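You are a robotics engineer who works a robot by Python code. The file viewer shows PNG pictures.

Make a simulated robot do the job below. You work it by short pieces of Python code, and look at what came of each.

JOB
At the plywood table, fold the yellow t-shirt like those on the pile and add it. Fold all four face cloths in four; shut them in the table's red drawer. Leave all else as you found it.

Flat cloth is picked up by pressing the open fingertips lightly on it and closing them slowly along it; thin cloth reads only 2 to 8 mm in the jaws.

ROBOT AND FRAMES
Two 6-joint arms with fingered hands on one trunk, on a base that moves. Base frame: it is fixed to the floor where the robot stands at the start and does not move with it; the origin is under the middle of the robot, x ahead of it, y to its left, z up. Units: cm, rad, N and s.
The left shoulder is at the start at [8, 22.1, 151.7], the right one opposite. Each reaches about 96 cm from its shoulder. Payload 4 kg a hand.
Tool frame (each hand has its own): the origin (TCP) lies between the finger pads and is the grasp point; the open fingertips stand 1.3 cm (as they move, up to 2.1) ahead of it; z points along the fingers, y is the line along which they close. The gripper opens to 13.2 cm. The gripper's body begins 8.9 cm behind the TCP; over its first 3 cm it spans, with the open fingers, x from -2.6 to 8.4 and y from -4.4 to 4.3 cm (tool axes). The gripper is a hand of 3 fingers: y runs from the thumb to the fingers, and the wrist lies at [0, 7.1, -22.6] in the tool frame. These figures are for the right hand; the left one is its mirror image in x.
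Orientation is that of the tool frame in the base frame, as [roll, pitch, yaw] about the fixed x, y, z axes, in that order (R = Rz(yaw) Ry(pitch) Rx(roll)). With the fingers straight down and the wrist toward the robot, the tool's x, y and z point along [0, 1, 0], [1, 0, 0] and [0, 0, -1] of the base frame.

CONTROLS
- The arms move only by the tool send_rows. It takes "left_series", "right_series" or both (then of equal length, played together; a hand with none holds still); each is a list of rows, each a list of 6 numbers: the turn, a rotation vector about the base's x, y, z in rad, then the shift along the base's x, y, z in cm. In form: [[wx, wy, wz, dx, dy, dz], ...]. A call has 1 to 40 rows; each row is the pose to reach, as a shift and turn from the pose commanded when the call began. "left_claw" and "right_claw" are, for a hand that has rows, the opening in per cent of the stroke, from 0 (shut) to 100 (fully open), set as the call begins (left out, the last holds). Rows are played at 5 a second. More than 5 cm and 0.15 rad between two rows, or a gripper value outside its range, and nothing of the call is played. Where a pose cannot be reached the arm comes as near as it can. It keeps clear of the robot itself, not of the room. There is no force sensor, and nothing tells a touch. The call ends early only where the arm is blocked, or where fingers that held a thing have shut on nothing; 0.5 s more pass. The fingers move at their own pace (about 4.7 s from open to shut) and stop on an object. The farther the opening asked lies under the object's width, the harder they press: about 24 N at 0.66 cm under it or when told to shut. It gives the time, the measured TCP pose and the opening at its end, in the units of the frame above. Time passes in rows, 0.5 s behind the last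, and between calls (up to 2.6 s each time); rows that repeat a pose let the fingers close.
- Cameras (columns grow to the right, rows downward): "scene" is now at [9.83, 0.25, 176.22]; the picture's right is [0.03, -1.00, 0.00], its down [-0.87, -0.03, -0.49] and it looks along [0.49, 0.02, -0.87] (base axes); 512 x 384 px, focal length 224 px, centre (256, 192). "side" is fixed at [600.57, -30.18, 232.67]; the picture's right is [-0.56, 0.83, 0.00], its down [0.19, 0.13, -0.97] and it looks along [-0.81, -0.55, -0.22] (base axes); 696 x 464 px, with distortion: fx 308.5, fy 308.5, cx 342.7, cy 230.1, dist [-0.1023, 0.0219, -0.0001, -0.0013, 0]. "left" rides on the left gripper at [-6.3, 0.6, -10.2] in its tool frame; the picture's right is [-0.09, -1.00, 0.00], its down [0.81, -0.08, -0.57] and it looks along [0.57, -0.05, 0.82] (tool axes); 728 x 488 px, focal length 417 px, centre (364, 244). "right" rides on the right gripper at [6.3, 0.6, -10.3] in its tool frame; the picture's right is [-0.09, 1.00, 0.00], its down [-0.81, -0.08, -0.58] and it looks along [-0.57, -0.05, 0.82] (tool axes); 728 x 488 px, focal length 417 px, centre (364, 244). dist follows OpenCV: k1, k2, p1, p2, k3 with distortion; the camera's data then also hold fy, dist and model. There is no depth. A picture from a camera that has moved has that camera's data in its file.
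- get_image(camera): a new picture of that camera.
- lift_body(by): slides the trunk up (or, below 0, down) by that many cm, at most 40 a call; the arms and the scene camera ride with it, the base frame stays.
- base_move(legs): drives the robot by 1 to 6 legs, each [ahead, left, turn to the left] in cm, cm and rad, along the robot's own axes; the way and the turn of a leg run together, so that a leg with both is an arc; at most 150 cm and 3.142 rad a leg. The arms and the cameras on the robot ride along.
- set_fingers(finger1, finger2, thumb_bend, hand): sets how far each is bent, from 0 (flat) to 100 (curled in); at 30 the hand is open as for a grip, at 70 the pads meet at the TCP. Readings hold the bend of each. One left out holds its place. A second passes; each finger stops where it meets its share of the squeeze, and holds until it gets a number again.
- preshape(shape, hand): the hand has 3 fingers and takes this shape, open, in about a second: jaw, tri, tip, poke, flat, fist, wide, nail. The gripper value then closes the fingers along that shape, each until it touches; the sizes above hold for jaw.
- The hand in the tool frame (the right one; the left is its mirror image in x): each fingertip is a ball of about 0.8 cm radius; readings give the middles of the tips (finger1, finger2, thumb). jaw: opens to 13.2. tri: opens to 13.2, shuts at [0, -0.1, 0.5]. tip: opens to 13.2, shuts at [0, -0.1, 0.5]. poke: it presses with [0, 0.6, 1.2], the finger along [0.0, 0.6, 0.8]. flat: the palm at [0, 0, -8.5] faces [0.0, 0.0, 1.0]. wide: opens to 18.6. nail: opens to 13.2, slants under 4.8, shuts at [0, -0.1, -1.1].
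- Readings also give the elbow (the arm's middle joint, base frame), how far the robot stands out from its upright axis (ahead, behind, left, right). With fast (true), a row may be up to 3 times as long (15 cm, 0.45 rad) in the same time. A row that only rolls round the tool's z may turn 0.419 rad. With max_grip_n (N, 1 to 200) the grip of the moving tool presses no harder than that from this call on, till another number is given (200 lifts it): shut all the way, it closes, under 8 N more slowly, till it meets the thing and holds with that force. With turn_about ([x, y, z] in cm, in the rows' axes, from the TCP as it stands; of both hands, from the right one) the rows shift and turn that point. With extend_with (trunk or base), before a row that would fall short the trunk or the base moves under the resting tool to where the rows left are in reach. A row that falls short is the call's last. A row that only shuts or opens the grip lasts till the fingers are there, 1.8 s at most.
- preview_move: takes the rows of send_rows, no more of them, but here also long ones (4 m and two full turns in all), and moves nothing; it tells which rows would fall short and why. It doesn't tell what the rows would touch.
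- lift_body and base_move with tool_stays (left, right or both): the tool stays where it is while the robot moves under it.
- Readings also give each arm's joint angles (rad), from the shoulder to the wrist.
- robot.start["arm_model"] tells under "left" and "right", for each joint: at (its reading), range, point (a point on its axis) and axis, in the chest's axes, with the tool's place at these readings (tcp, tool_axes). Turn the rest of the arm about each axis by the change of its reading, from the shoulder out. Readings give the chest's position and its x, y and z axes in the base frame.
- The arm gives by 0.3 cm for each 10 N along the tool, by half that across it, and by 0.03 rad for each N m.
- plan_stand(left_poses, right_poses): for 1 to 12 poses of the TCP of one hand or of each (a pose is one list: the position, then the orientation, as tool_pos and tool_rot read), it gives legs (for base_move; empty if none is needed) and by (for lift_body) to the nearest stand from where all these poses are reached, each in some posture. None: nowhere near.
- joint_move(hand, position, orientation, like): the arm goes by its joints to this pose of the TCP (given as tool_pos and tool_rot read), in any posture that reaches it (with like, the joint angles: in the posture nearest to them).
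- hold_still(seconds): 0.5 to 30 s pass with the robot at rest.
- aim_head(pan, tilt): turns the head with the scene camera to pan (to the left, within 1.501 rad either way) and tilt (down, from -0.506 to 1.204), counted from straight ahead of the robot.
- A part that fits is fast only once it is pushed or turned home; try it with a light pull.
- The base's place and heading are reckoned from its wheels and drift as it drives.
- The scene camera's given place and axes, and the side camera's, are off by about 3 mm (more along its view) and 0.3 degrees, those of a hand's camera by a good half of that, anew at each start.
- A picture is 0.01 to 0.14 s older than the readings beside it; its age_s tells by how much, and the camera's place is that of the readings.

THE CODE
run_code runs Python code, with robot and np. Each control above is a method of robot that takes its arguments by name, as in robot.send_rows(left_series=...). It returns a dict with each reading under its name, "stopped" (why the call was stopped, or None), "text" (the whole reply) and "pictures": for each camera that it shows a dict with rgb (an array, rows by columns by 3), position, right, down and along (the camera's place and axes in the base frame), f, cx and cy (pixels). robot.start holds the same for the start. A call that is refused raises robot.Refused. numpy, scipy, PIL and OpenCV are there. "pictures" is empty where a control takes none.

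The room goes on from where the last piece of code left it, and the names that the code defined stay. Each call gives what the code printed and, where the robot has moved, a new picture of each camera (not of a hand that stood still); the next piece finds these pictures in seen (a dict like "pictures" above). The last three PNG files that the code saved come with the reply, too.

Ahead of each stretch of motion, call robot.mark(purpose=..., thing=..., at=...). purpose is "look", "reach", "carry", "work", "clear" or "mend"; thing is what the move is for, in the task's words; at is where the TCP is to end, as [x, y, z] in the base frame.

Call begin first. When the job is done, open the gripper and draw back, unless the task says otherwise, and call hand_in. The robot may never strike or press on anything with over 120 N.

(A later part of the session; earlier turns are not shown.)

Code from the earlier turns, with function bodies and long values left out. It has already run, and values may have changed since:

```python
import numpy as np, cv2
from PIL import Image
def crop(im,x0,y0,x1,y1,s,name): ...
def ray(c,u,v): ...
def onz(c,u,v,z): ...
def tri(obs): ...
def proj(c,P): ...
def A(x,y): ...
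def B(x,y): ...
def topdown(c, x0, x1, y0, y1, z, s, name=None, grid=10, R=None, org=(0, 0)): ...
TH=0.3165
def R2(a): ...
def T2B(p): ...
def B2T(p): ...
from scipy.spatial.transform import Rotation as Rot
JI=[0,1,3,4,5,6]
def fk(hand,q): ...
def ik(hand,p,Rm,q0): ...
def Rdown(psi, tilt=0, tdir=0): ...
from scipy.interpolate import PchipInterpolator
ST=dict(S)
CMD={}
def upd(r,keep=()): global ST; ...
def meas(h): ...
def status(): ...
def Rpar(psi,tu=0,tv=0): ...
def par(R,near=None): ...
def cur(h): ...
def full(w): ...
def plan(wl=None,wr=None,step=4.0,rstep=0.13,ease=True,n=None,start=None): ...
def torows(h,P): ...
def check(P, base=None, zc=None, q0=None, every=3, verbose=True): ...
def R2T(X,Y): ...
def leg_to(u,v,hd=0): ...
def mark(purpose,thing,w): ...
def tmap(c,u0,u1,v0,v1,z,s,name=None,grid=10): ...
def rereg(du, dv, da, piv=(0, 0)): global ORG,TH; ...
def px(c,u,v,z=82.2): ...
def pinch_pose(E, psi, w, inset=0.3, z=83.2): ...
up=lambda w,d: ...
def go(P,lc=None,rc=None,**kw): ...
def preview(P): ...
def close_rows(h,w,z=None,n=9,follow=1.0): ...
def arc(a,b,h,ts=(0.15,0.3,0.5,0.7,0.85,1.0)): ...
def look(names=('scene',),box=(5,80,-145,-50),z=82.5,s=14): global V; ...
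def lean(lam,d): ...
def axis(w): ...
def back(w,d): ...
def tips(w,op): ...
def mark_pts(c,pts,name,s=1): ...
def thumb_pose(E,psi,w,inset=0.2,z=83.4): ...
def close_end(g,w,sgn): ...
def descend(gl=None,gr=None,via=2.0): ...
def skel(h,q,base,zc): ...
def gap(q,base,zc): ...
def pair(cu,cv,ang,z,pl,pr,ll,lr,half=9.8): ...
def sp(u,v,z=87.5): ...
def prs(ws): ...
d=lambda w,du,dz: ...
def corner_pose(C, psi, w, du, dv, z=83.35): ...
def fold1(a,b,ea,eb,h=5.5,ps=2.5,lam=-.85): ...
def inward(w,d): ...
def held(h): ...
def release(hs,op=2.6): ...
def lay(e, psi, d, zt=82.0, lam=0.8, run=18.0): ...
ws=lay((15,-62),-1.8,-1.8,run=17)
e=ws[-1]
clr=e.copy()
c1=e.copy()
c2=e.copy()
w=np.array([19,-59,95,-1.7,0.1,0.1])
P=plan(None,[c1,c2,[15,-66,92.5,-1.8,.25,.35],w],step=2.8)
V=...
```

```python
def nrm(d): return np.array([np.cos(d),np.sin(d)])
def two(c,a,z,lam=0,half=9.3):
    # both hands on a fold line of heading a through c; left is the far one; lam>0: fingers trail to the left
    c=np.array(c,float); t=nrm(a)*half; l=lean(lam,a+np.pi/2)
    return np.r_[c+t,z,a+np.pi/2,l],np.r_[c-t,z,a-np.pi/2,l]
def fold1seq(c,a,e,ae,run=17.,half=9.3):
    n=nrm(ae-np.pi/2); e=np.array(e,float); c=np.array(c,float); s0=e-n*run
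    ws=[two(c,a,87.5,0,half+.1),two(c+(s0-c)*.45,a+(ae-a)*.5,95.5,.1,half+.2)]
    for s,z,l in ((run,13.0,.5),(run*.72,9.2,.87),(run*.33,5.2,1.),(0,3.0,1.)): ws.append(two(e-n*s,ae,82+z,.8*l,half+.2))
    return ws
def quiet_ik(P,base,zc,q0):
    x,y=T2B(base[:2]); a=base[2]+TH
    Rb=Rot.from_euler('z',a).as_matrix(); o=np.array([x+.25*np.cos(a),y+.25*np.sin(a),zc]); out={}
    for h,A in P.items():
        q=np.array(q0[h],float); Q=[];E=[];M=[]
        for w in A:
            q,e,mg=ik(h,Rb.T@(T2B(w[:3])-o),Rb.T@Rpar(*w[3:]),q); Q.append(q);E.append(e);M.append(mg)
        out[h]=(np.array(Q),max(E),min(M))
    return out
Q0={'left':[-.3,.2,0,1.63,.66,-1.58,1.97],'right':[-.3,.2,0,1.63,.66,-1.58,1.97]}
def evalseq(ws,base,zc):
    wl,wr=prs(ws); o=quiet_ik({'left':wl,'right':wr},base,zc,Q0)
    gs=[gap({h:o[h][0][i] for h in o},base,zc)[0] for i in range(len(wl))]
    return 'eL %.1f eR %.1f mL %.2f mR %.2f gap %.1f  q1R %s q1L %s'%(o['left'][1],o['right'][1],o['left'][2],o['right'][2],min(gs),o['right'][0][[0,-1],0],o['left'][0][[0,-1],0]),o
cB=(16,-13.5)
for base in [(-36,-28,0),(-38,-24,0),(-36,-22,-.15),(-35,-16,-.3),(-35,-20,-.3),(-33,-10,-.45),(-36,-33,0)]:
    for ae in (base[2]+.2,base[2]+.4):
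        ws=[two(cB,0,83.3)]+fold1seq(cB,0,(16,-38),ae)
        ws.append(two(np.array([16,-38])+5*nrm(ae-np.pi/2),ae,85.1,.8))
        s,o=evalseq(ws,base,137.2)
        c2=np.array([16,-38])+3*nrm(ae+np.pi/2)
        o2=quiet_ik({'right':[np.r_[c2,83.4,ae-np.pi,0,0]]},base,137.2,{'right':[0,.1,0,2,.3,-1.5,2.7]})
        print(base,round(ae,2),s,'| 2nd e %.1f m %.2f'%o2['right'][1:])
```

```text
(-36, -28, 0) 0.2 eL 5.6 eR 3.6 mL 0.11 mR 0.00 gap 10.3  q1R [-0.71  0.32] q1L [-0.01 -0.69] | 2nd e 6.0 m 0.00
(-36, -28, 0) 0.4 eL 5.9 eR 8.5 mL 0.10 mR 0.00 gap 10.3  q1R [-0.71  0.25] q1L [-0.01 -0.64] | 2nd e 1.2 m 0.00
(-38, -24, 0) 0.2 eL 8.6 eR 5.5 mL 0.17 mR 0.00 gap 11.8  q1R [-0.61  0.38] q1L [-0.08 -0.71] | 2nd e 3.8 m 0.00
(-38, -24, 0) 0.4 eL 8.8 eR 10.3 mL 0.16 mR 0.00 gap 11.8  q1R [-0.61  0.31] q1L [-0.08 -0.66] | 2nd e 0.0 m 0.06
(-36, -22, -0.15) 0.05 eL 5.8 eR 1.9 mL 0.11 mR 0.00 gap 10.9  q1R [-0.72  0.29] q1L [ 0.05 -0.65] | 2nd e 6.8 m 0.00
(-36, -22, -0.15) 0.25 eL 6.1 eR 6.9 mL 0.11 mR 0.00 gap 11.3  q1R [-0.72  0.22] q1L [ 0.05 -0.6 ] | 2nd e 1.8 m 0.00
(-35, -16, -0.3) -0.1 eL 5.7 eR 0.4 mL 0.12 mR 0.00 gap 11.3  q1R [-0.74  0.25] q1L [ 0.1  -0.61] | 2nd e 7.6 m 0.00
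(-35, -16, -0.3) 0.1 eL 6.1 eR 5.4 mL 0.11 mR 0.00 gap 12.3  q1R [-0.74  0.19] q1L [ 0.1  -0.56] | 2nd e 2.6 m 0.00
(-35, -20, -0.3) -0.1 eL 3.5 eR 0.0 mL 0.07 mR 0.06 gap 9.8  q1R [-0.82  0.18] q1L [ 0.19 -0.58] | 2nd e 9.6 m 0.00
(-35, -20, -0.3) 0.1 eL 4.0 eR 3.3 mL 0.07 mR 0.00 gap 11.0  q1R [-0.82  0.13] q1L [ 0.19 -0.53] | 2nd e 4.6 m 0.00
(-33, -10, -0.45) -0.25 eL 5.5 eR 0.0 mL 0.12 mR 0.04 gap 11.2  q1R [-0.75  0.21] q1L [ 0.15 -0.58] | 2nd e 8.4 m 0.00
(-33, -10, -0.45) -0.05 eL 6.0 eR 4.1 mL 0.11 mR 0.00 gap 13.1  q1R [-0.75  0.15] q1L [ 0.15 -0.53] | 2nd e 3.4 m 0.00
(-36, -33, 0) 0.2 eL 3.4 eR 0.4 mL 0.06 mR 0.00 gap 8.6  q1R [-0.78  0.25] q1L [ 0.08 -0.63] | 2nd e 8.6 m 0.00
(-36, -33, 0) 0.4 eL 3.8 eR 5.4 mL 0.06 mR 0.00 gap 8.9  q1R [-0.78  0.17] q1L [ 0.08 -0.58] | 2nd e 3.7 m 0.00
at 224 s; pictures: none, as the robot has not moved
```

```python
def side(c,z,lam,pl,pr,half=9.5,inw=0.):
    return np.r_[c[0],c[1]+half,z,pl,lam,-inw],np.r_[c[0],c[1]-half,z,pr,lam,inw]
def seqS(c,e,d,pl,pr,lam=.8,run=17.,inw=0.):
    # d=-1: laid toward the robot (fingers trail forward), +1: away
    c=np.array(c,float); e=np.array(e,float); n=np.array([d,0.]); s0=e-n*run
    ws=[side(c,83.3,0,pl,pr),side(c,87.5,-d*.05,pl,pr,9.6),side(c+(s0-c)*.45,95.5,-d*.25,pl,pr,9.7,inw*.4)]
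    for s,z,l in ((run,13.0,.5),(run*.72,9.2,.87),(run*.33,5.2,1.),(0,3.0,1.),(-5,3.1,1)): ws.append(side(e-n*s,82+z,-d*lam*l,pl,pr,9.7,inw*l))
    return ws
def ev(ws,base,zc,q0):
    wl,wr=prs(ws); P=plan(wl[1:],wr[1:],start={'left':wl[0],'right':wr[0]},ease=False); P={h:np.vstack([w[0],P[h]]) for h,w in (('left',wl),('right',wr))}
    o=quiet_ik(P,base,zc,q0)
    gs=[gap({h:o[h][0][i] for h in o},base,zc)[0] for i in range(len(P['left']))]
    print('eL %.1f eR %.1f mL %.2f mR %.2f gap %.1f'%(o['left'][1],o['right'][1],o['left'][2],o['right'][2],min(gs)),'dq %.2f'%max(np.abs(np.diff(o[h][0],axis=0)).max() for h in o),'L',o['left'][0][0][JI],o['left'][0][-1][JI]); return o
qa={h:[0,.2,0,1.6,0,-1.8,0] for h in ('left','right')}; qb={h:[-.2,.1,0,2,0,-1.3,-2.8] for h in ('left','right')}
for nm,c,e,d,base in [('blue',(16,-13.5),(10,-13.5),-1,(-32,-13.5,0)),('blue',(16,-13.5),(14,-13.5),-1,(-36,-20,0)),('blue',(16,-13.5),(27,-13.5),1,(-27,-13.5,0)),('white',(46,-13.5),(20,-13.5),-1,(-27,-13.5,0)),('white',(46,-13.5),(27,-13.5),1,(-27,-13.5,0))]:
    print(nm,c,e,d,base)
    print(' a',end=' '); o=ev(seqS(c,e,d,0,0),base,137.2,qa)
    print(' b',end=' '); o=ev(seqS(c,e,d,-np.pi,np.pi),base,137.2,qb)
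```

```text
blue (16, -13.5) (10, -13.5) -1 (-32, -13.5, 0)
 a eL 15.0 eR 15.0 mL 0.00 mR 0.00 gap 14.6 dq 0.24 L [-0.29  0.21  1.38  0.23 -2.01  0.39] [-0.61 -0.44  2.24 -0.06 -1.72  0.6 ]
 b eL 0.0 eR 0.0 mL 0.18 mR 0.18 gap 19.0 dq 0.35 L [-0.37 -0.07  1.93 -0.25 -1.21 -2.77] [-1.01 -0.62  2.04 -1.58 -1.   -1.44]
blue (16, -13.5) (14, -13.5) -1 (-36, -20, 0)
 a eL 28.5 eR 23.9 mL 0.00 mR 0.00 gap 4.3 dq 0.29 L [-0.12  1.02  0.03  0.08 -1.93  0.11] [-0.35  0.89  0.03 -0.13 -1.33  0.54]
 b eL 0.1 eR 0.0 mL 0.00 mR 0.27 gap 19.0 dq 0.39 L [-0.16 -0.01  1.87 -0.11 -1.17 -2.97] [-0.36 -0.56  2.01 -1.67 -0.36 -1.44]
blue (16, -13.5) (27, -13.5) 1 (-27, -13.5, 0)
 a eL 28.1 eR 28.1 mL 0.00 mR 0.00 gap 0.1 dq 1.75 L [-0.34 -0.02  1.67  0.26 -2.01  0.46] [-0.19  1.01  0.03  0.29 -2.01  0.26]
 b eL 0.7 eR 0.7 mL 0.00 mR 0.00 gap 19.0 dq 0.34 L [-0.42 -0.19  2.05 -0.28 -1.22 -2.71] [-0.2   0.83  0.6   0.02 -1.52 -2.95]
white (46, -13.5) (20, -13.5) -1 (-27, -13.5, 0)
 a eL 7.5 eR 7.5 mL 0.00 mR 0.00 gap 15.9 dq 0.94 L [-0.17  1.06  0.21  0.12 -1.84  0.17] [-0.5  -0.32  2.16 -0.05 -1.75  0.49]
 b eL 0.0 eR 0.0 mL 0.10 mR 0.10 gap 19.0 dq 0.34 L [-0.21  0.62  0.97 -0.17 -0.91 -2.87] [-0.77 -0.53  2.   -1.57 -0.77 -1.5 ]
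white (46, -13.5) (27, -13.5) 1 (-27, -13.5, 0)
 a eL 21.9 eR 21.9 mL 0.00 mR 0.00 gap 5.3 dq 0.10 L [-0.17  1.06  0.21  0.12 -1.84  0.17] [-0.19  1.01  0.03  0.29 -2.01  0.26]
 b eL 0.6 eR 0.6 mL 0.00 mR 0.00 gap 19.0 dq 0.35 L [-0.21  0.62  0.97 -0.17 -0.91 -2.87] [-0.2   0.83  0.6   0.02 -1.52 -2.95]
at 224 s; pictures: none, as the robot has not moved
```

```python
mark('reach','blue face cloth',[16,-4,93])
r=upd(robot.base_move(legs=[leg_to(-28.5,-13.5,0)])); status()
look(('scene',),box=(-8,80,-72,12),z=82.1,s=13)
```

```text
t 225.6 base(T) [-28.72 -13.74] -0.0 chest z 137.18
left T [23.64  1.87 92.87] psi 2.51 tilt [ 0. -0.] w 2.7 dz cmd 0.00 q [-0.07  0.1   2.04  0.35 -1.53  2.67]
right T [ 20.68 -29.13  94.97] psi -1.70 tilt [0.1 0.1] w 2.54 dz cmd 0.00 q [ 0.08  0.1   2.08  0.86 -1.88  1.99]
at 226 s; pictures: scene, right, left, side, a.png
```

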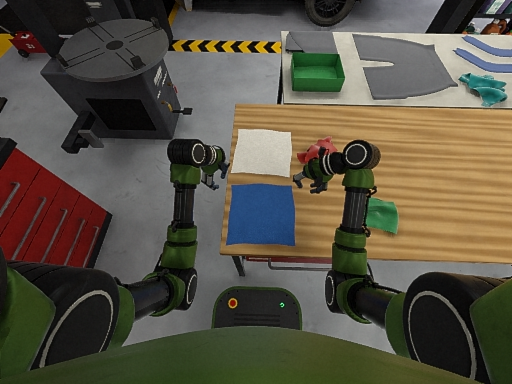

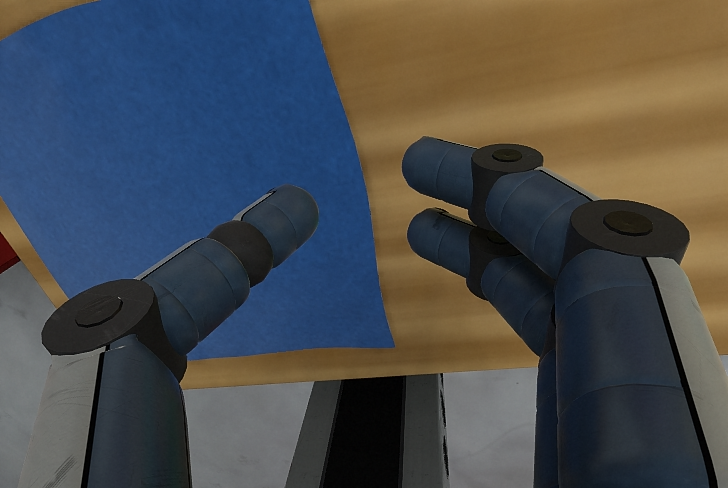

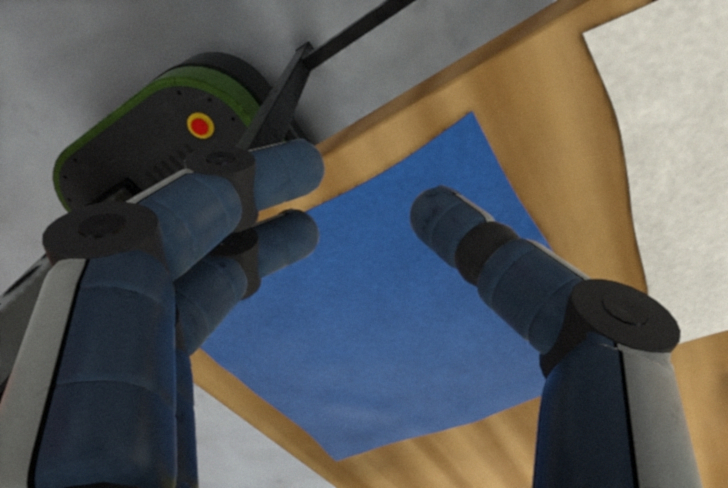

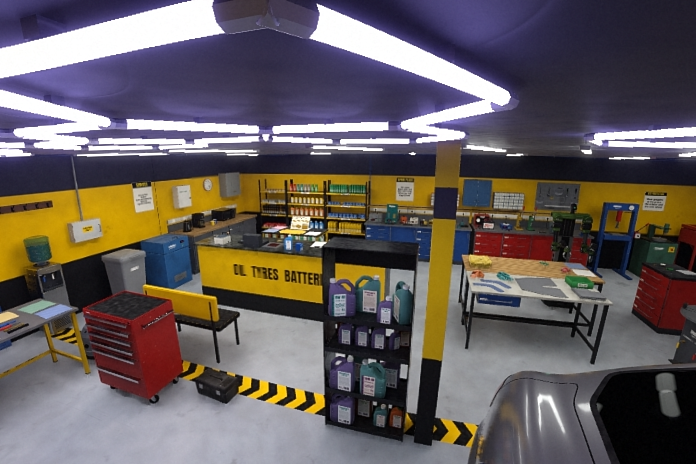

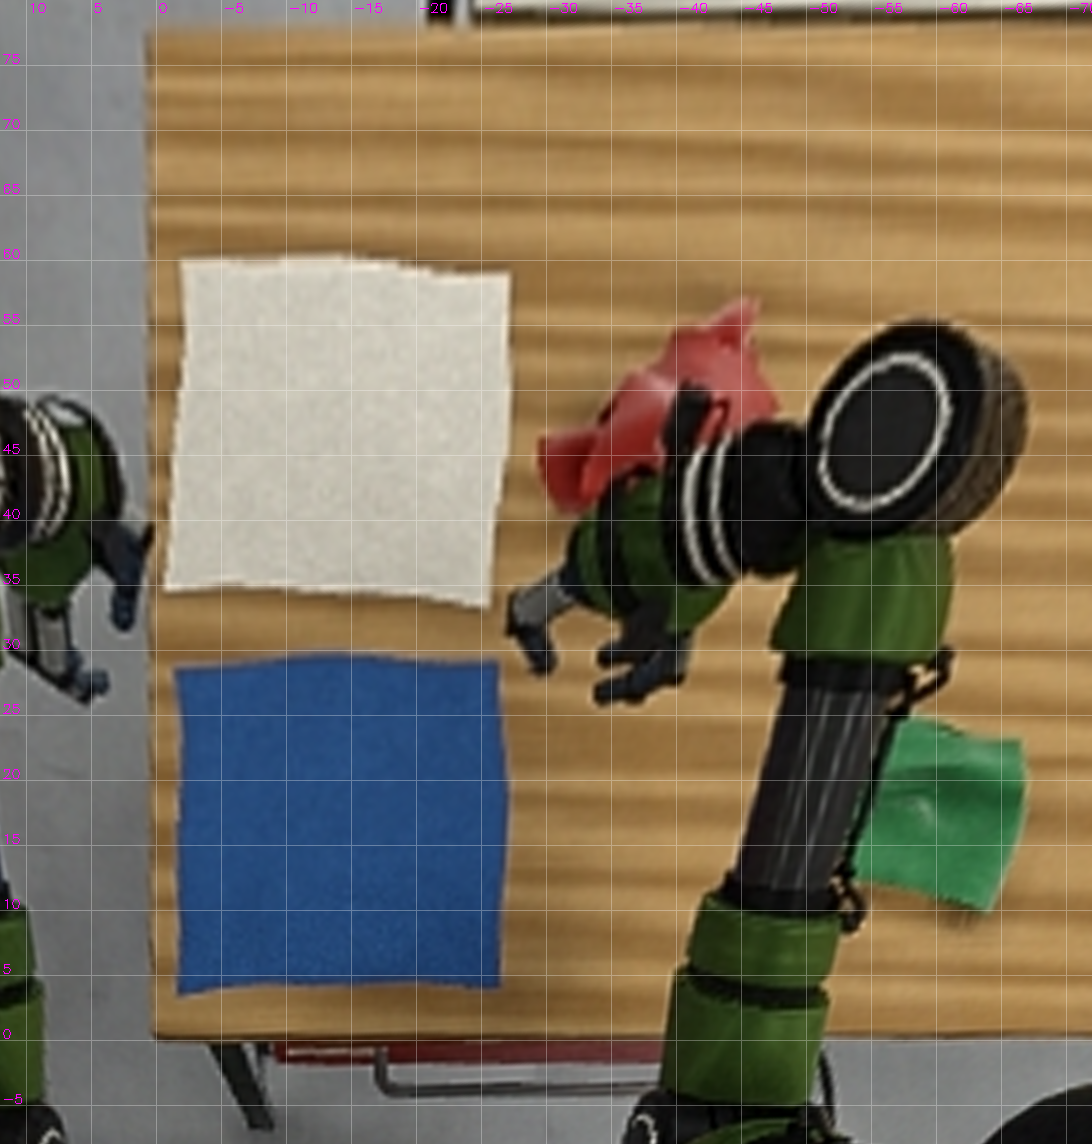

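```python
for n in ('left','right'): V[n]=robot.get_image(camera=n)['pictures'][n]
print(px(V['left'],472,112,82.15),px(V['left'],334,460,82.15),px(V['right'],394,347,82.15),px(V['left'],583,33,82.15))
tmap(V['left'],0,36,-32,4,82.15,24,'a.png',2); tmap(V['right'],0,36,-32,4,82.15,24,'b.png',2)
def cur(h):
    p,R=CMD[h]; return np.r_[B2T(p),par(R,BR[h])]
BR={'left':1.2,'right':-1.2}
gl=np.array([16.1,-4.2,83.2,-np.pi,0,0]); gr=np.array([16.3,-23.4,83.2,np.pi,0,0])
wl=[[24,5,94,1.2,.3,0],[24,5,94,-.3,.45,0],[21,2,93,-1.9,.2,0],[17,-3.2,89,-3.0,.02,0],up(gl,3.5)]
wr=[[22,-31,95,-.8,.33,0],[23,-32,94,.4,.45,0],[21,-29,93,1.9,.2,0],[17,-24.4,89,3.0,.02,0],up(gr,3.5)]
P=plan(wl,wr,step=5,rstep=.3)
o=check(P,every=2)
print(preview(plan(wl,wr,step=5,rstep=.16)))
```

```text
[28.23 -1.23 82.15] [  3.66 -25.89  82.15] [  3.64 -26.19  82.15] [33.95 -0.48 82.15]
l 0 [23.68  2.2  92.99  2.41  0.03 -0.  ] [-0.03  0.1   2.03  0.43 -1.54  2.56] e 0.00 m 0.44
l 2 [23.86  3.74 93.55  1.95  0.15 -0.  ] [ 0.05  0.1   2.03  0.67 -1.69  2.08] e 0.00 m 0.32
l 4 [23.99  4.91 93.97  1.39  0.27 -0.  ] [ 0.09  0.15  2.    0.76 -1.97  1.57] e 0.00 m 0.04
l 6 [24.    5.   94.    0.82  0.35  0.  ] [ 0.01  0.08  1.98  0.57 -2.01  1.02] e 5.53 m 0.00
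l 8 [24.    5.   94.    0.25  0.42  0.  ] [-0.06  0.01  1.99  0.2  -2.01  0.38] e 8.94 m 0.00
l 10 [24.    5.   94.   -0.33  0.45  0.  ] [-0.11  0.    2.   -0.22 -2.01 -0.28] e 8.63 m 0.00
l 12 [23.4   4.44 93.84 -0.9   0.39  0.  ] [-0.19  0.05  2.   -0.59 -2.01 -0.91] e 5.70 m 0.00
l 14 [22.12  3.18 93.44 -1.47  0.28  0.  ] [-0.31  0.1   2.01 -0.81 -2.01 -1.46] e 0.70 m 0.00
l 16 [20.65  1.59 92.82 -2.03  0.18  0.  ] [-0.36  0.04  2.07 -0.78 -1.78 -1.91] e 0.00 m 0.23
l 18 [18.78 -0.92 91.26 -2.6   0.08  0.  ] [-0.39 -0.04  2.12 -0.57 -1.54 -2.34] e 0.00 m 0.44
l 20 [16.61 -3.65 88.11 -3.07  0.01  0.  ] [-0.4  -0.1   2.11 -0.3  -1.37 -2.71] e 0.00 m 0.29
l 21 [16.1  -4.2  86.7  -3.14 -0.    0.  ] [-0.4  -0.12  2.09 -0.26 -1.32 -2.76] e 0.00 m 0.24
left n 22 worst 9.22 margin 0.00 maxdq 0.33 elbow z 100
r 0 [ 20.79 -29.29  94.98  -1.64   0.12   0.09] [ 0.06  0.11  2.06  0.85 -1.9   1.94] e 0.00 m 0.11
r 2 [ 21.3  -30.06  94.99  -1.33   0.22   0.04] [ 0.04  0.12  2.05  0.81 -2.01  1.64] e 0.78 m 0.00
r 4 [ 21.84 -30.81  95.    -0.94   0.31   0.  ] [-0.02  0.06  2.06  0.64 -2.01  1.22] e 5.19 m 0.00
r 6 [ 22.33 -31.36  94.88  -0.51   0.37   0.  ] [-0.07 -0.    2.05  0.4  -2.01  0.74] e 8.67 m 0.00
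r 8 [ 22.8  -31.81  94.44  -0.06   0.43   0.  ] [-0.1  -0.03  2.04  0.07 -2.01  0.19] e 9.76 m 0.00
r 10 [ 23.   -32.    93.98   0.43   0.45   0.  ] [-0.14 -0.02  2.03 -0.28 -2.01 -0.38] e 8.35 m 0.00
r 12 [ 22.64 -31.42  93.69   0.94   0.39   0.  ] [-0.22  0.03  2.02 -0.61 -2.01 -0.93] e 5.43 m 0.00
r 14 [ 21.8  -30.15  93.38   1.48   0.28   0.  ] [-0.33  0.1   2.02 -0.82 -2.01 -1.46] e 0.73 m 0.00
r 16 [ 20.7  -28.62  92.82   2.03   0.18   0.  ] [-0.38  0.05  2.07 -0.78 -1.79 -1.9 ] e 0.00 m 0.22
r 18 [ 18.74 -26.45  91.26   2.6    0.08   0.  ] [-0.39 -0.03  2.12 -0.57 -1.55 -2.34] e 0.00 m 0.44
r 20 [ 16.68 -23.96  88.11   3.07   0.01   0.  ] [-0.39 -0.1   2.11 -0.3  -1.37 -2.71] e 0.00 m 0.29
r 21 [ 16.3  -23.4   86.7    3.14  -0.     0.  ] [-0.4  -0.12  2.08 -0.26 -1.32 -2.77] e 0.00 m 0.24
right n 22 worst 9.76 margin 0.00 maxdq 0.28 elbow z 100
left hand would fall short: row 10, 11, 12, 13, 14, 15, 16, 17, 18, 19, 20, 21, 22, 23, 24, 25, 26, 27, 28, 29, 30, 31, 32, 33, 34, 35, 36, 37, 38 (row 10: joint 5 at its end (1 is at the shoulder); short by 0.3 cm and 0.175 rad; another posture of the arm reaches the last pose; with extend_with the robot looks for a place from which the rows are in reach)
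right hand would fall short: row 5, 6, 7, 8, 9, 10, 11, 12, 13, 14, 15, 16, 17, 18, 19, 20, 21, 22, 23, 24, 25, 26, 27, 28, 29, 30, 31, 32, 33, 34, 35, 36, 37, 38 (row 5: joint 5 at its end (1 is at the shoulder); short by 0.3 cm and 0.105 rad; another posture of the arm reaches the last pose; with extend_with the robot looks for a place from which the rows are in reach)
False
at 226 s; pictures: scene, side, a.png, b.png
```

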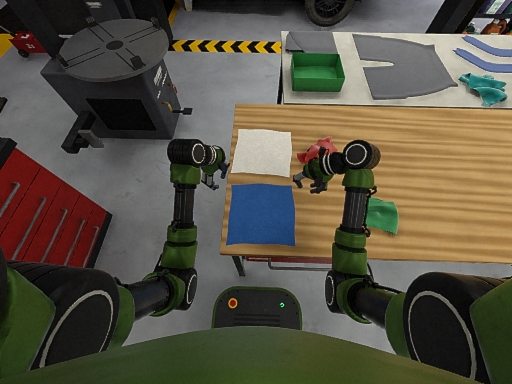

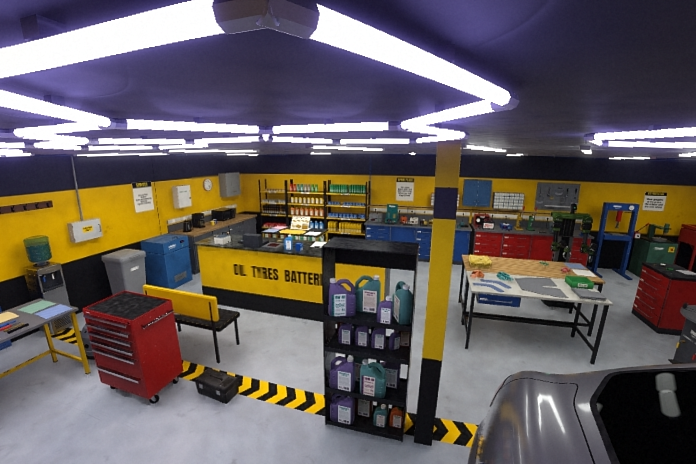

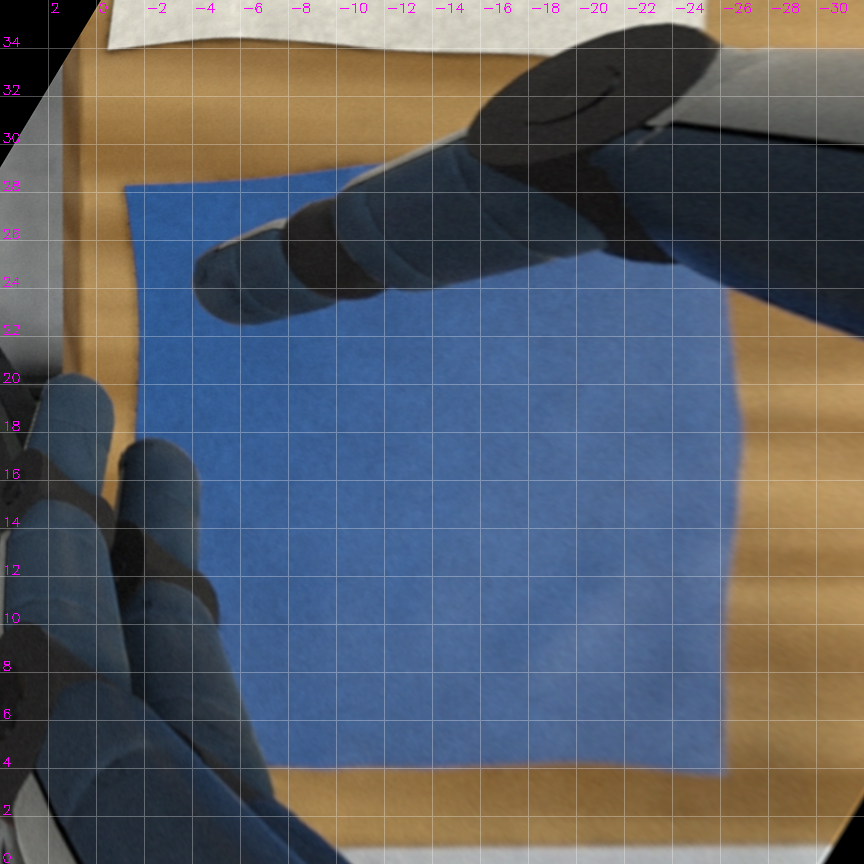

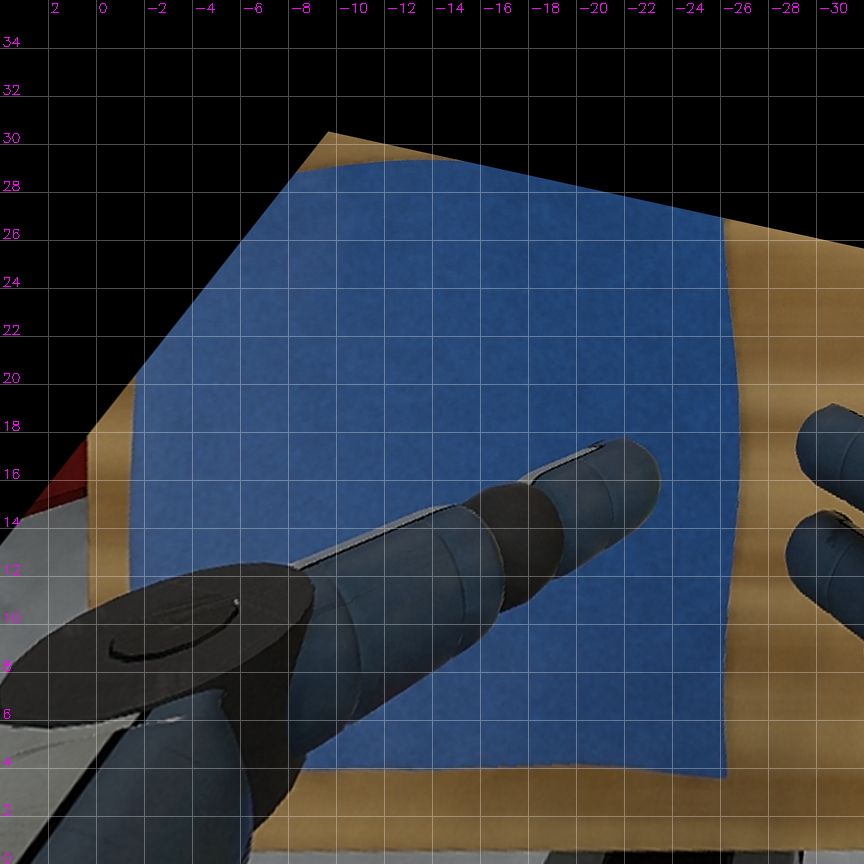

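```python
def frameB():
    x,y,a=ST['robot x, y, heading']; Rb=Rot.from_euler('z',a).as_matrix()
    return Rb,np.array([x+.25*np.cos(a),y+.25*np.sin(a),ST['chest position'][2]])
def ikw(h,w,q0):
    Rb,o=frameB(); w=full(w); return ik(h,Rb.T@(T2B(w[:3])-o),Rb.T@Rpar(*w[3:]),np.array(q0,float))
def fkw(h,q,near):
    Rb,o=frameB(); p,R,_=fk(h,q); return np.r_[B2T(Rb@p+o),par(Rb@R,near)]
def jpath(h,qs,ts,n):
    # poses along a smooth path of the joints; starts at the commanded pose
    q0=ikw(h,cur(h),ST[h+'_joint angles'])[0]; F=PchipInterpolator(np.r_[0,ts],np.array([q0]+list(qs)))
    k=np.arange(1,n+1); w=np.minimum(1,np.minimum(k,n+1-k)/3.0); s=np.cumsum(w)/w.sum()*ts[-1]
    out=[]; near=cur(h)[3]
    for t in s:
        p=fkw(h,F(t),near); near=p[3]; out.append(p)
    return np.array(out)
def handpts(h,w,op=5):
    R=Rpar(*w[3:]); sx=1 if h=='right' else -1
    L=[[0,op/2+1,.5],[0,-op/2-1,.5],[0,5,-4],[0,-5,-4],[6.5*sx,.6,-11],[0,0,-10],[0,3,-17],[0,7.1,-22.6]]
    return np.array([B2T(T2B(w[:3])+R@np.array(t)) for t in L])
def handgap(P):
    return np.array([np.linalg.norm(handpts('left',a)[:,None]-handpts('right',b)[None],axis=2).min() for a,b in zip(P['left'],P['right'])])
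gl=np.array([15.9,-4.4,83.2,-np.pi,0,0]); gr=np.array([16.3,-23.8,83.2,np.pi,0,0])
P={}
for h,g in (('left',gl),('right',gr)):
    qe=ikw(h,up(g,4),qb[h])[0]; q0=np.array(ST[h+'_joint angles'])
    qm=(q0+qe)/2; qm[0]=-.05; qm[4]=0; qm[5]=-1.4; qm[6]=-.3
    qn=qm*.5+qe*.5; qn[0]=-.15
    P[h]=jpath(h,[qm,qn,qe],[.52,.76,1],22)
print(handgap(P)); print(min(handpts(h,w)[:,2].min() for h in P for w in P[h]))
print(P['left'][::2]); print(P['right'][::2])
def steps(P):
    for h,A in P.items():
        A=np.vstack([cur(h),A]); print(h,'max step %.2f cm %.3f rad'%(np.linalg.norm(np.diff(A[:,:3],axis=0),axis=1).max(),max((Rot.from_matrix(Rpar(*a[3:])@Rpar(*b[3:]).T)).magnitude() for a,b in zip(A[1:],A[:-1]))))
steps(P); preview(P)
```

```text
[25.4  27.12 29.79 32.32 34.52 34.59 32.19 29.87 27.91 26.54 25.94 26.07 22.49 17.52 13.73 11.59 11.07 11.71 13.49 16.2  18.32 19.4 ]
86.70000000000007
[[ 24.22   2.9   92.8    2.44   0.04   0.06]
 [ 27.48   7.22  93.57   2.09   0.3    0.32]
 [ 31.4    9.94  96.19   1.62   0.66   0.49]
 [ 34.37   9.66  99.2    1.07   1.04   0.45]
 [ 35.7    7.07 101.1    0.41   1.31   0.17]
 [ 35.12   3.53 101.01  -0.3    1.33  -0.25]
 [ 32.68  -0.22  98.88  -0.97   1.1   -0.59]
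 [ 28.58  -3.8   95.43  -1.58   0.72  -0.72]
 [ 23.74  -5.28  91.66  -2.12   0.36  -0.63]
 [ 19.06  -5.32  88.62  -2.63   0.09  -0.36]
 [ 16.27  -4.58  87.3   -3.06   0.    -0.06]]
[[ 21.73 -29.78  94.77  -1.69   0.16   0.06]
 [ 26.57 -33.15  94.78  -1.56   0.44  -0.11]
 [ 31.13 -36.23  96.74  -1.3    0.76  -0.27]
 [ 34.14 -36.93  99.6   -0.9    1.08  -0.3 ]
 [ 35.5  -34.99 101.7   -0.35   1.32  -0.1 ]
 [ 35.09 -31.23 101.77   0.3    1.35   0.26]
 [ 32.74 -26.91  99.59   0.97   1.11   0.59]
 [ 28.63 -23.45  95.92   1.59   0.73   0.73]
 [ 23.79 -22.14  91.95   2.13   0.35   0.63]
 [ 19.25 -22.43  88.75   2.64   0.09   0.36]
 [ 16.64 -23.55  87.32   3.06   0.     0.06]]
left max step 3.29 cm 0.313 rad
right max step 3.46 cm 0.310 rad
left hand would fall short: row 12, 13, 14, 15, 16, 17, 18, 19, 20, 21, 22 (row 12: joint 6 at its end (1 is at the shoulder); short by 1.1 cm and 2.74 rad; another posture of the arm reaches the last pose; with extend_with the robot looks for a place from which the rows are in reach)
right hand would fall short: row 15, 16, 17, 18, 19, 20, 21, 22 (row 15: joint 6 at its end (1 is at the shoulder); short by 1.0 cm and 1.85 rad; another posture of the arm reaches the last pose; with extend_with the robot looks for a place from which the rows are in reach)
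at 226 s; pictures: scene, side
```

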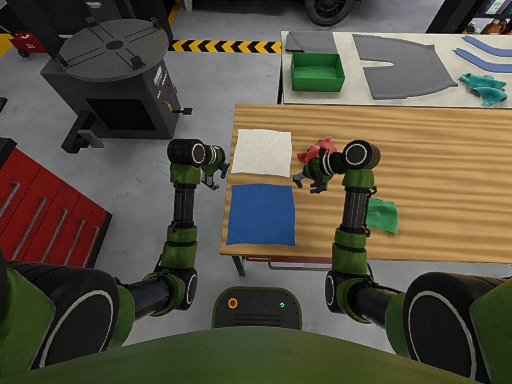

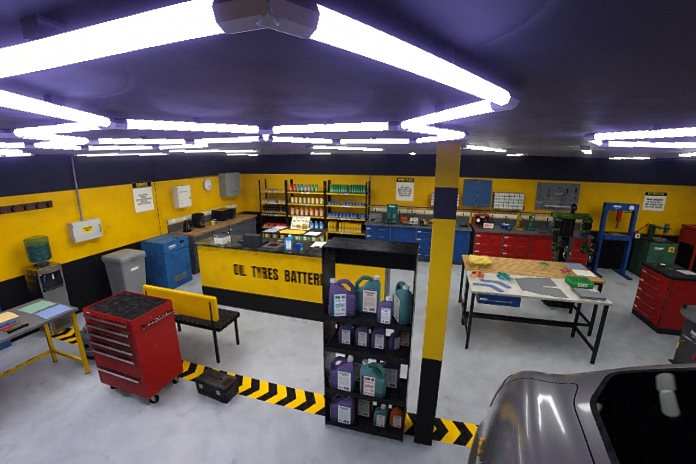

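```python
def torows(h,P):
    p0,R0=CMD[h]; out=[]; prev=np.zeros(3)
    for w in P:
        rv=Rot.from_matrix(Rpar(*w[3:])@R0.T).as_rotvec(); a=np.linalg.norm(rv)
        if a>1e-6:
            rv=min((rv*(a+2*np.pi*k)/a for k in (-2,-1,0,1)),key=lambda x:np.linalg.norm(x-prev))
        prev=rv; out.append([round(float(x),4) for x in np.r_[rv,T2B(w[:3])-p0]])
    return out
P={}
for h,g in (('left',gl),('right',gr)):
    qe=ikw(h,up(g,3.5),qb[h])[0]; q0=np.array(ST[h+'_joint angles'])
    qm=(q0+qe)/2; qm[0]=-.05; qm[4]=0; qm[5]=-1.8; qm[6]=-.3
    qn=qm*.5+qe*.5; qn[0]=-.12
    P[h]=jpath(h,[qm,qn,qe],[.52,.76,1],24)
print(handgap(P).min(),min(handpts(h,w)[:,2].min() for h in P for w in P[h])); steps(P)
print([np.linalg.norm(np.diff(np.array(torows(h,P[h]))[:,:3],axis=0),axis=1).max() for h in P])
if preview(P):
    mark('reach','blue face cloth',gl)
    r=go(P,lc=5/.132,rc=5/.132,fast=True); BR={'left':-1.5,'right':1.5}; status()
    look(('left','right'),box=(0,36,-32,4),z=82.15,s=24)
```

```text
14.76291454242838 86.15457484269581
left max step 2.42 cm 0.298 rad
right max step 2.29 cm 0.295 rad
[np.float64(0.6294827797485808), np.float64(0.44909978846577053)]
every row is in reach
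t 231.2 base(T) [-28.72 -13.74] -0.0 chest z 137.19
left T [15.8  -4.62 86.81] psi 3.14 tilt [-0.01  0.  ] w 5.05 dz cmd 0.11 q [-0.42 -0.12  2.1  -0.27 -1.33 -2.75]
right T [ 16.25 -24.06  86.71] psi -3.14 tilt [ 0. -0.] w 4.97 dz cmd 0.01 q [-0.38 -0.13  2.1  -0.25 -1.31 -2.79]
at 231 s; pictures: scene, right, left, side, a.png, b.png
```

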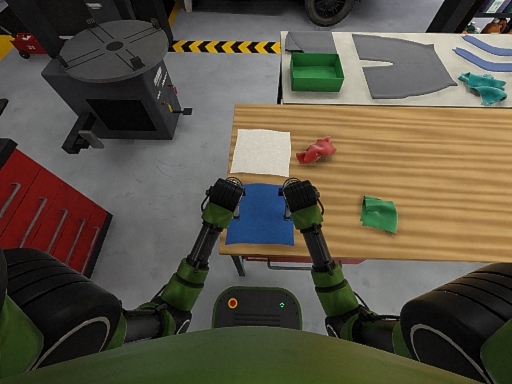

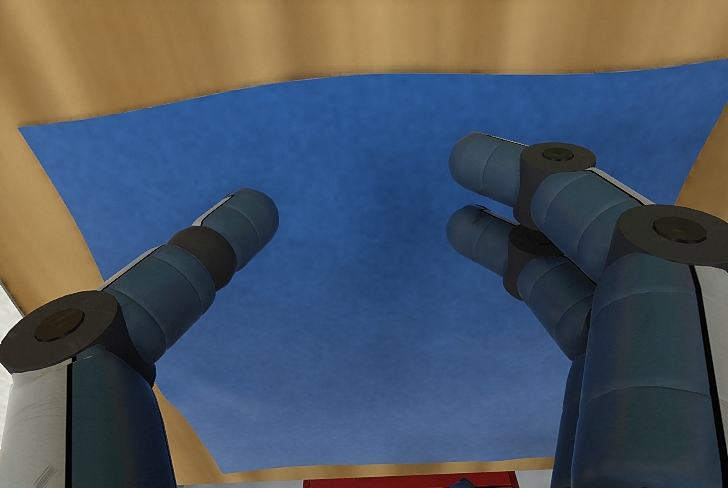

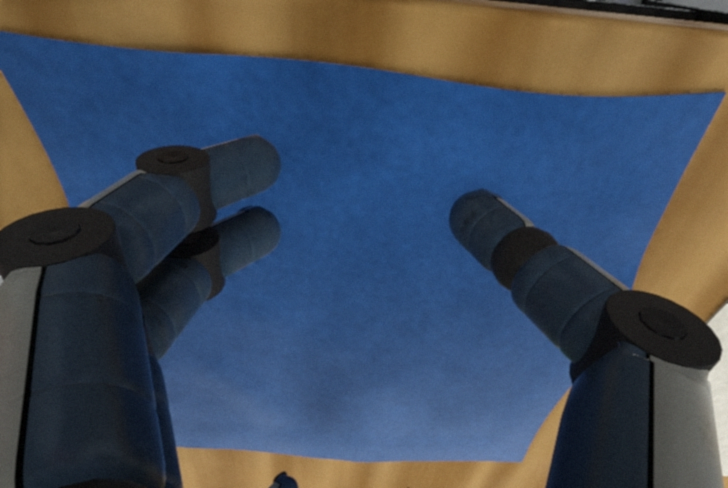

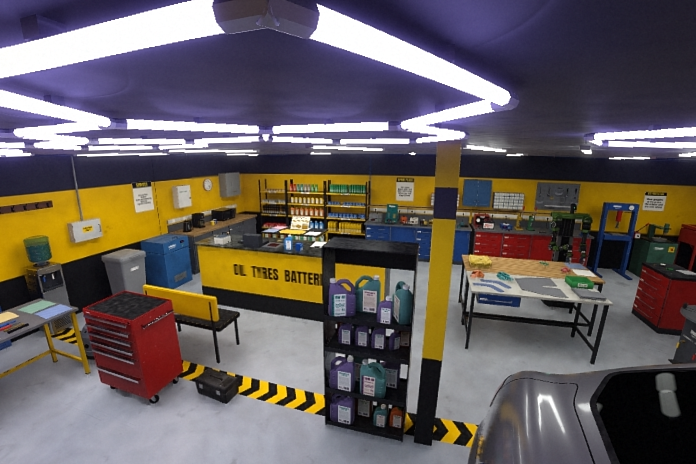

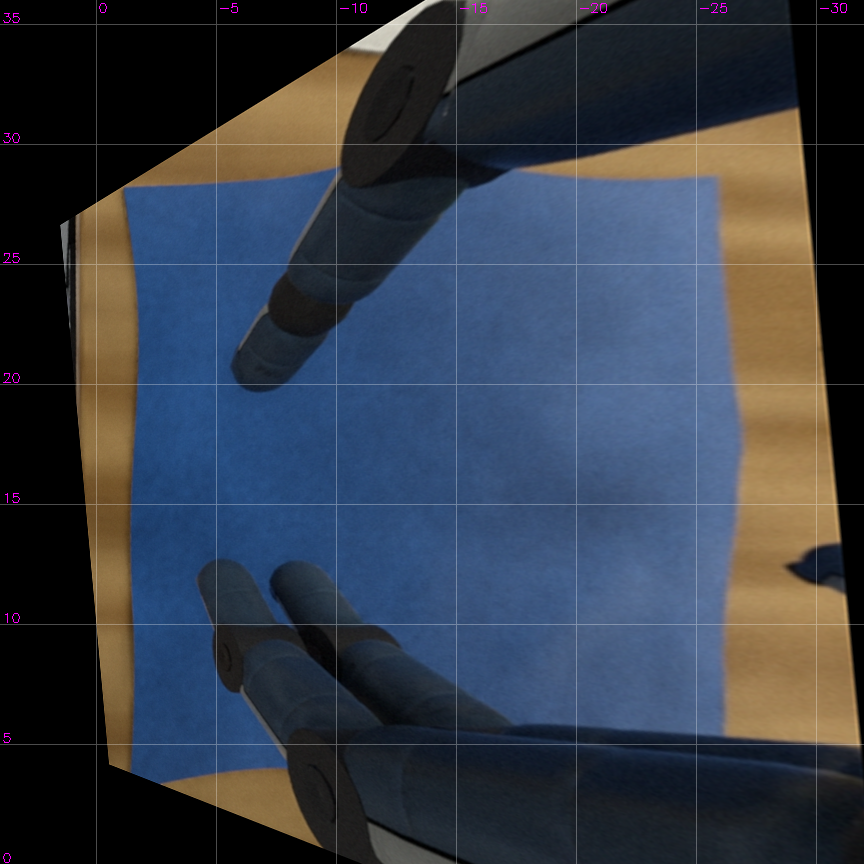

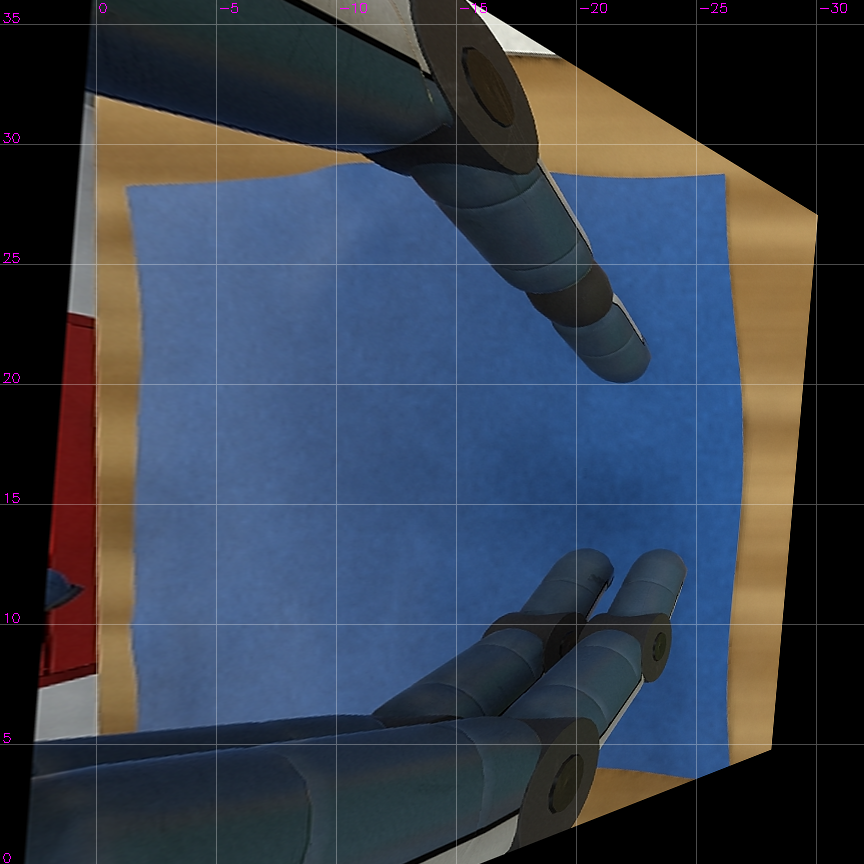

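```python
gl=np.array([15.9,-4.5,83.22,-np.pi,0,0]); gr=np.array([16.2,-23.7,83.22,np.pi,0,0])
P={'left':np.array([up(gl,2),up(gl,.6),gl]),'right':np.array([up(gr,2),up(gr,.6),gr])}
r=go(P); status()
mark('work','blue face cloth',gl)
r=go({'left':np.array([gl]),'right':np.array([gr])},lc=0,rc=0); print(held('left'),held('right'))
def shots(names=('left','right'),f='a.png'):
    global V
    V={n:robot.get_image(camera=n)['pictures'][n] for n in set(names)|{'scene'}}
    Image.fromarray(np.vstack([V[n]['rgb'] for n in names])).save(f)
if min(held('left').min(),held('right').min())<1.0:
    ws=[side((16.3,-14.1),87,0.03,-np.pi,np.pi,9.7),side((20,-14.1),95.8,.2,-np.pi,np.pi,9.85)]
    P=plan(*prs(ws),step=2.8)
    if preview(P): r=go(P); print(held('left'),held('right'))
look(('scene',),box=(0,45,-36,8),z=82.1,s=20)
```

```text
t 232.1 base(T) [-28.72 -13.74] -0.0 chest z 137.22
left T [15.8  -4.76 83.48] psi 3.14 tilt [-0.01  0.  ] w 5.1 dz cmd 0.26 q [-0.42 -0.14  2.01 -0.28 -1.24 -2.72]
right T [ 16.08 -23.95  83.51] psi -3.14 tilt [ 0. -0.] w 5.0 dz cmd 0.29 q [-0.38 -0.15  2.03 -0.26 -1.22 -2.76]
[0.14 0.16] [0.12 0.28]
every row is in reach
[0.14 0.18] [0.12 0.28]
at 238 s; pictures: scene, right, left, side, a.png
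```

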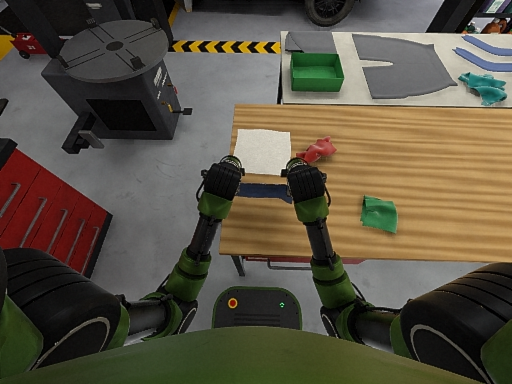

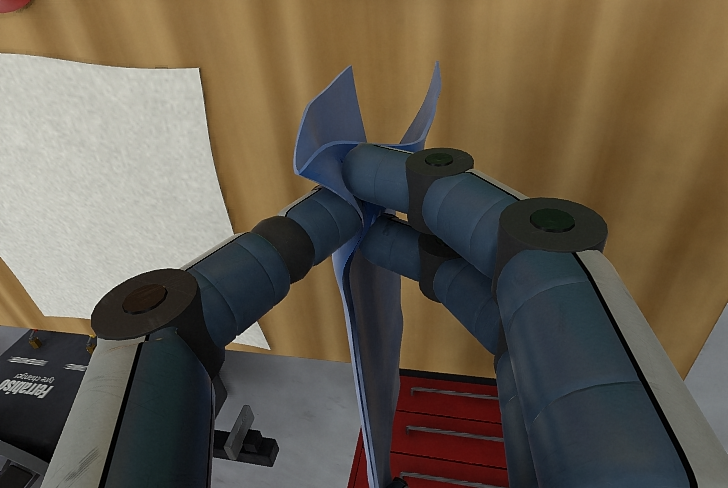

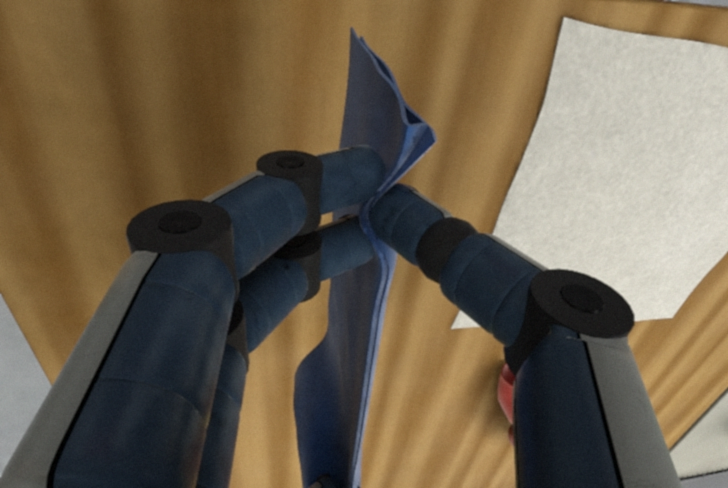

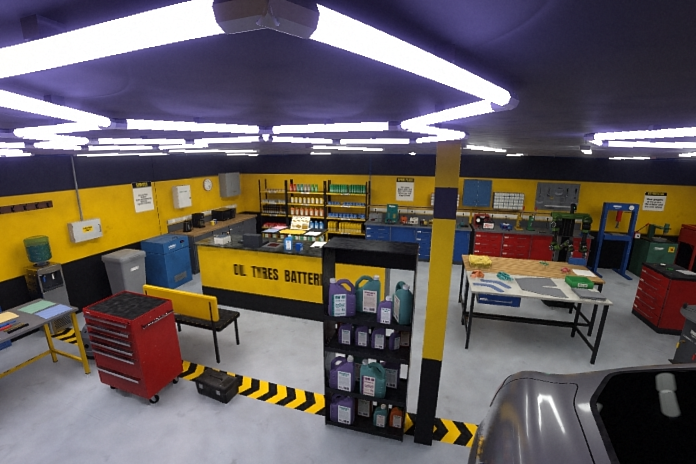

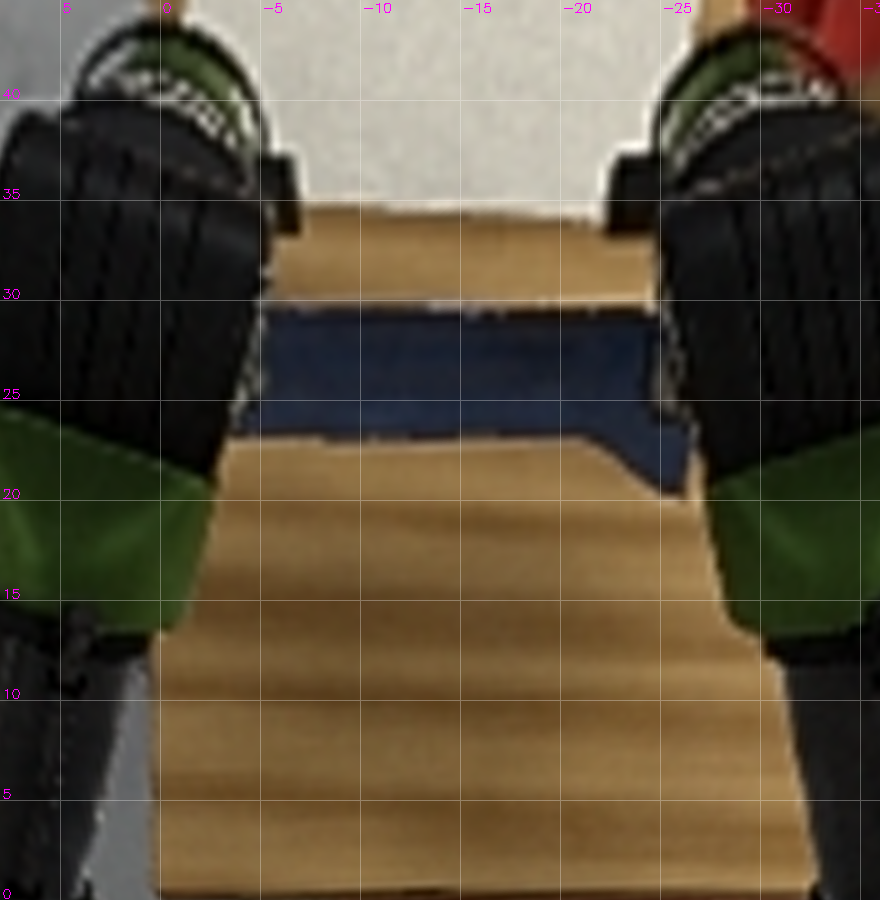

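```python
S2=lambda u,z,l,v=-14.1,hf=9.85: side((u,v),z,l,-np.pi,np.pi,hf)
ws=[S2(25,96.3,.55),S2(27,94.5,.85),S2(23,90,.87),S2(17.5,86.5,.85),S2(13,85.05,.8)]
P=plan(*prs(ws),step=2.8)
check(plan(*prs(ws+[S2(8.5,85.1,.8)])),verbose=False)
if preview(plan(*prs(ws+[S2(8.5,85.1,.8)]))):
    mark('work','blue face cloth',ws[-1][0])
    r=go(P); status()
    look(('scene',),box=(0,45,-36,8),z=82.3,s=20)
```

```text
left n 13 worst 0.00 margin 0.20 maxdq 0.32 elbow z 100
right n 13 worst 0.00 margin 0.19 maxdq 0.33 elbow z 100
every row is in reach
t 243.0 base(T) [-28.71 -13.74] -0.0 chest z 137.19
left T [12.95 -4.74 85.18] psi 3.14 tilt [ 0.8  -0.01] w 0.0 dz cmd 0.13 q [-0.81 -0.53  2.01 -1.56 -0.8  -1.51]
right T [ 12.85 -23.99  85.05] psi -3.14 tilt [0.8 0. ] w 0.0 dz cmd 0.00 q [-0.76 -0.56  2.01 -1.59 -0.76 -1.48]
at 243 s; pictures: scene, right, left, side, a.png
```

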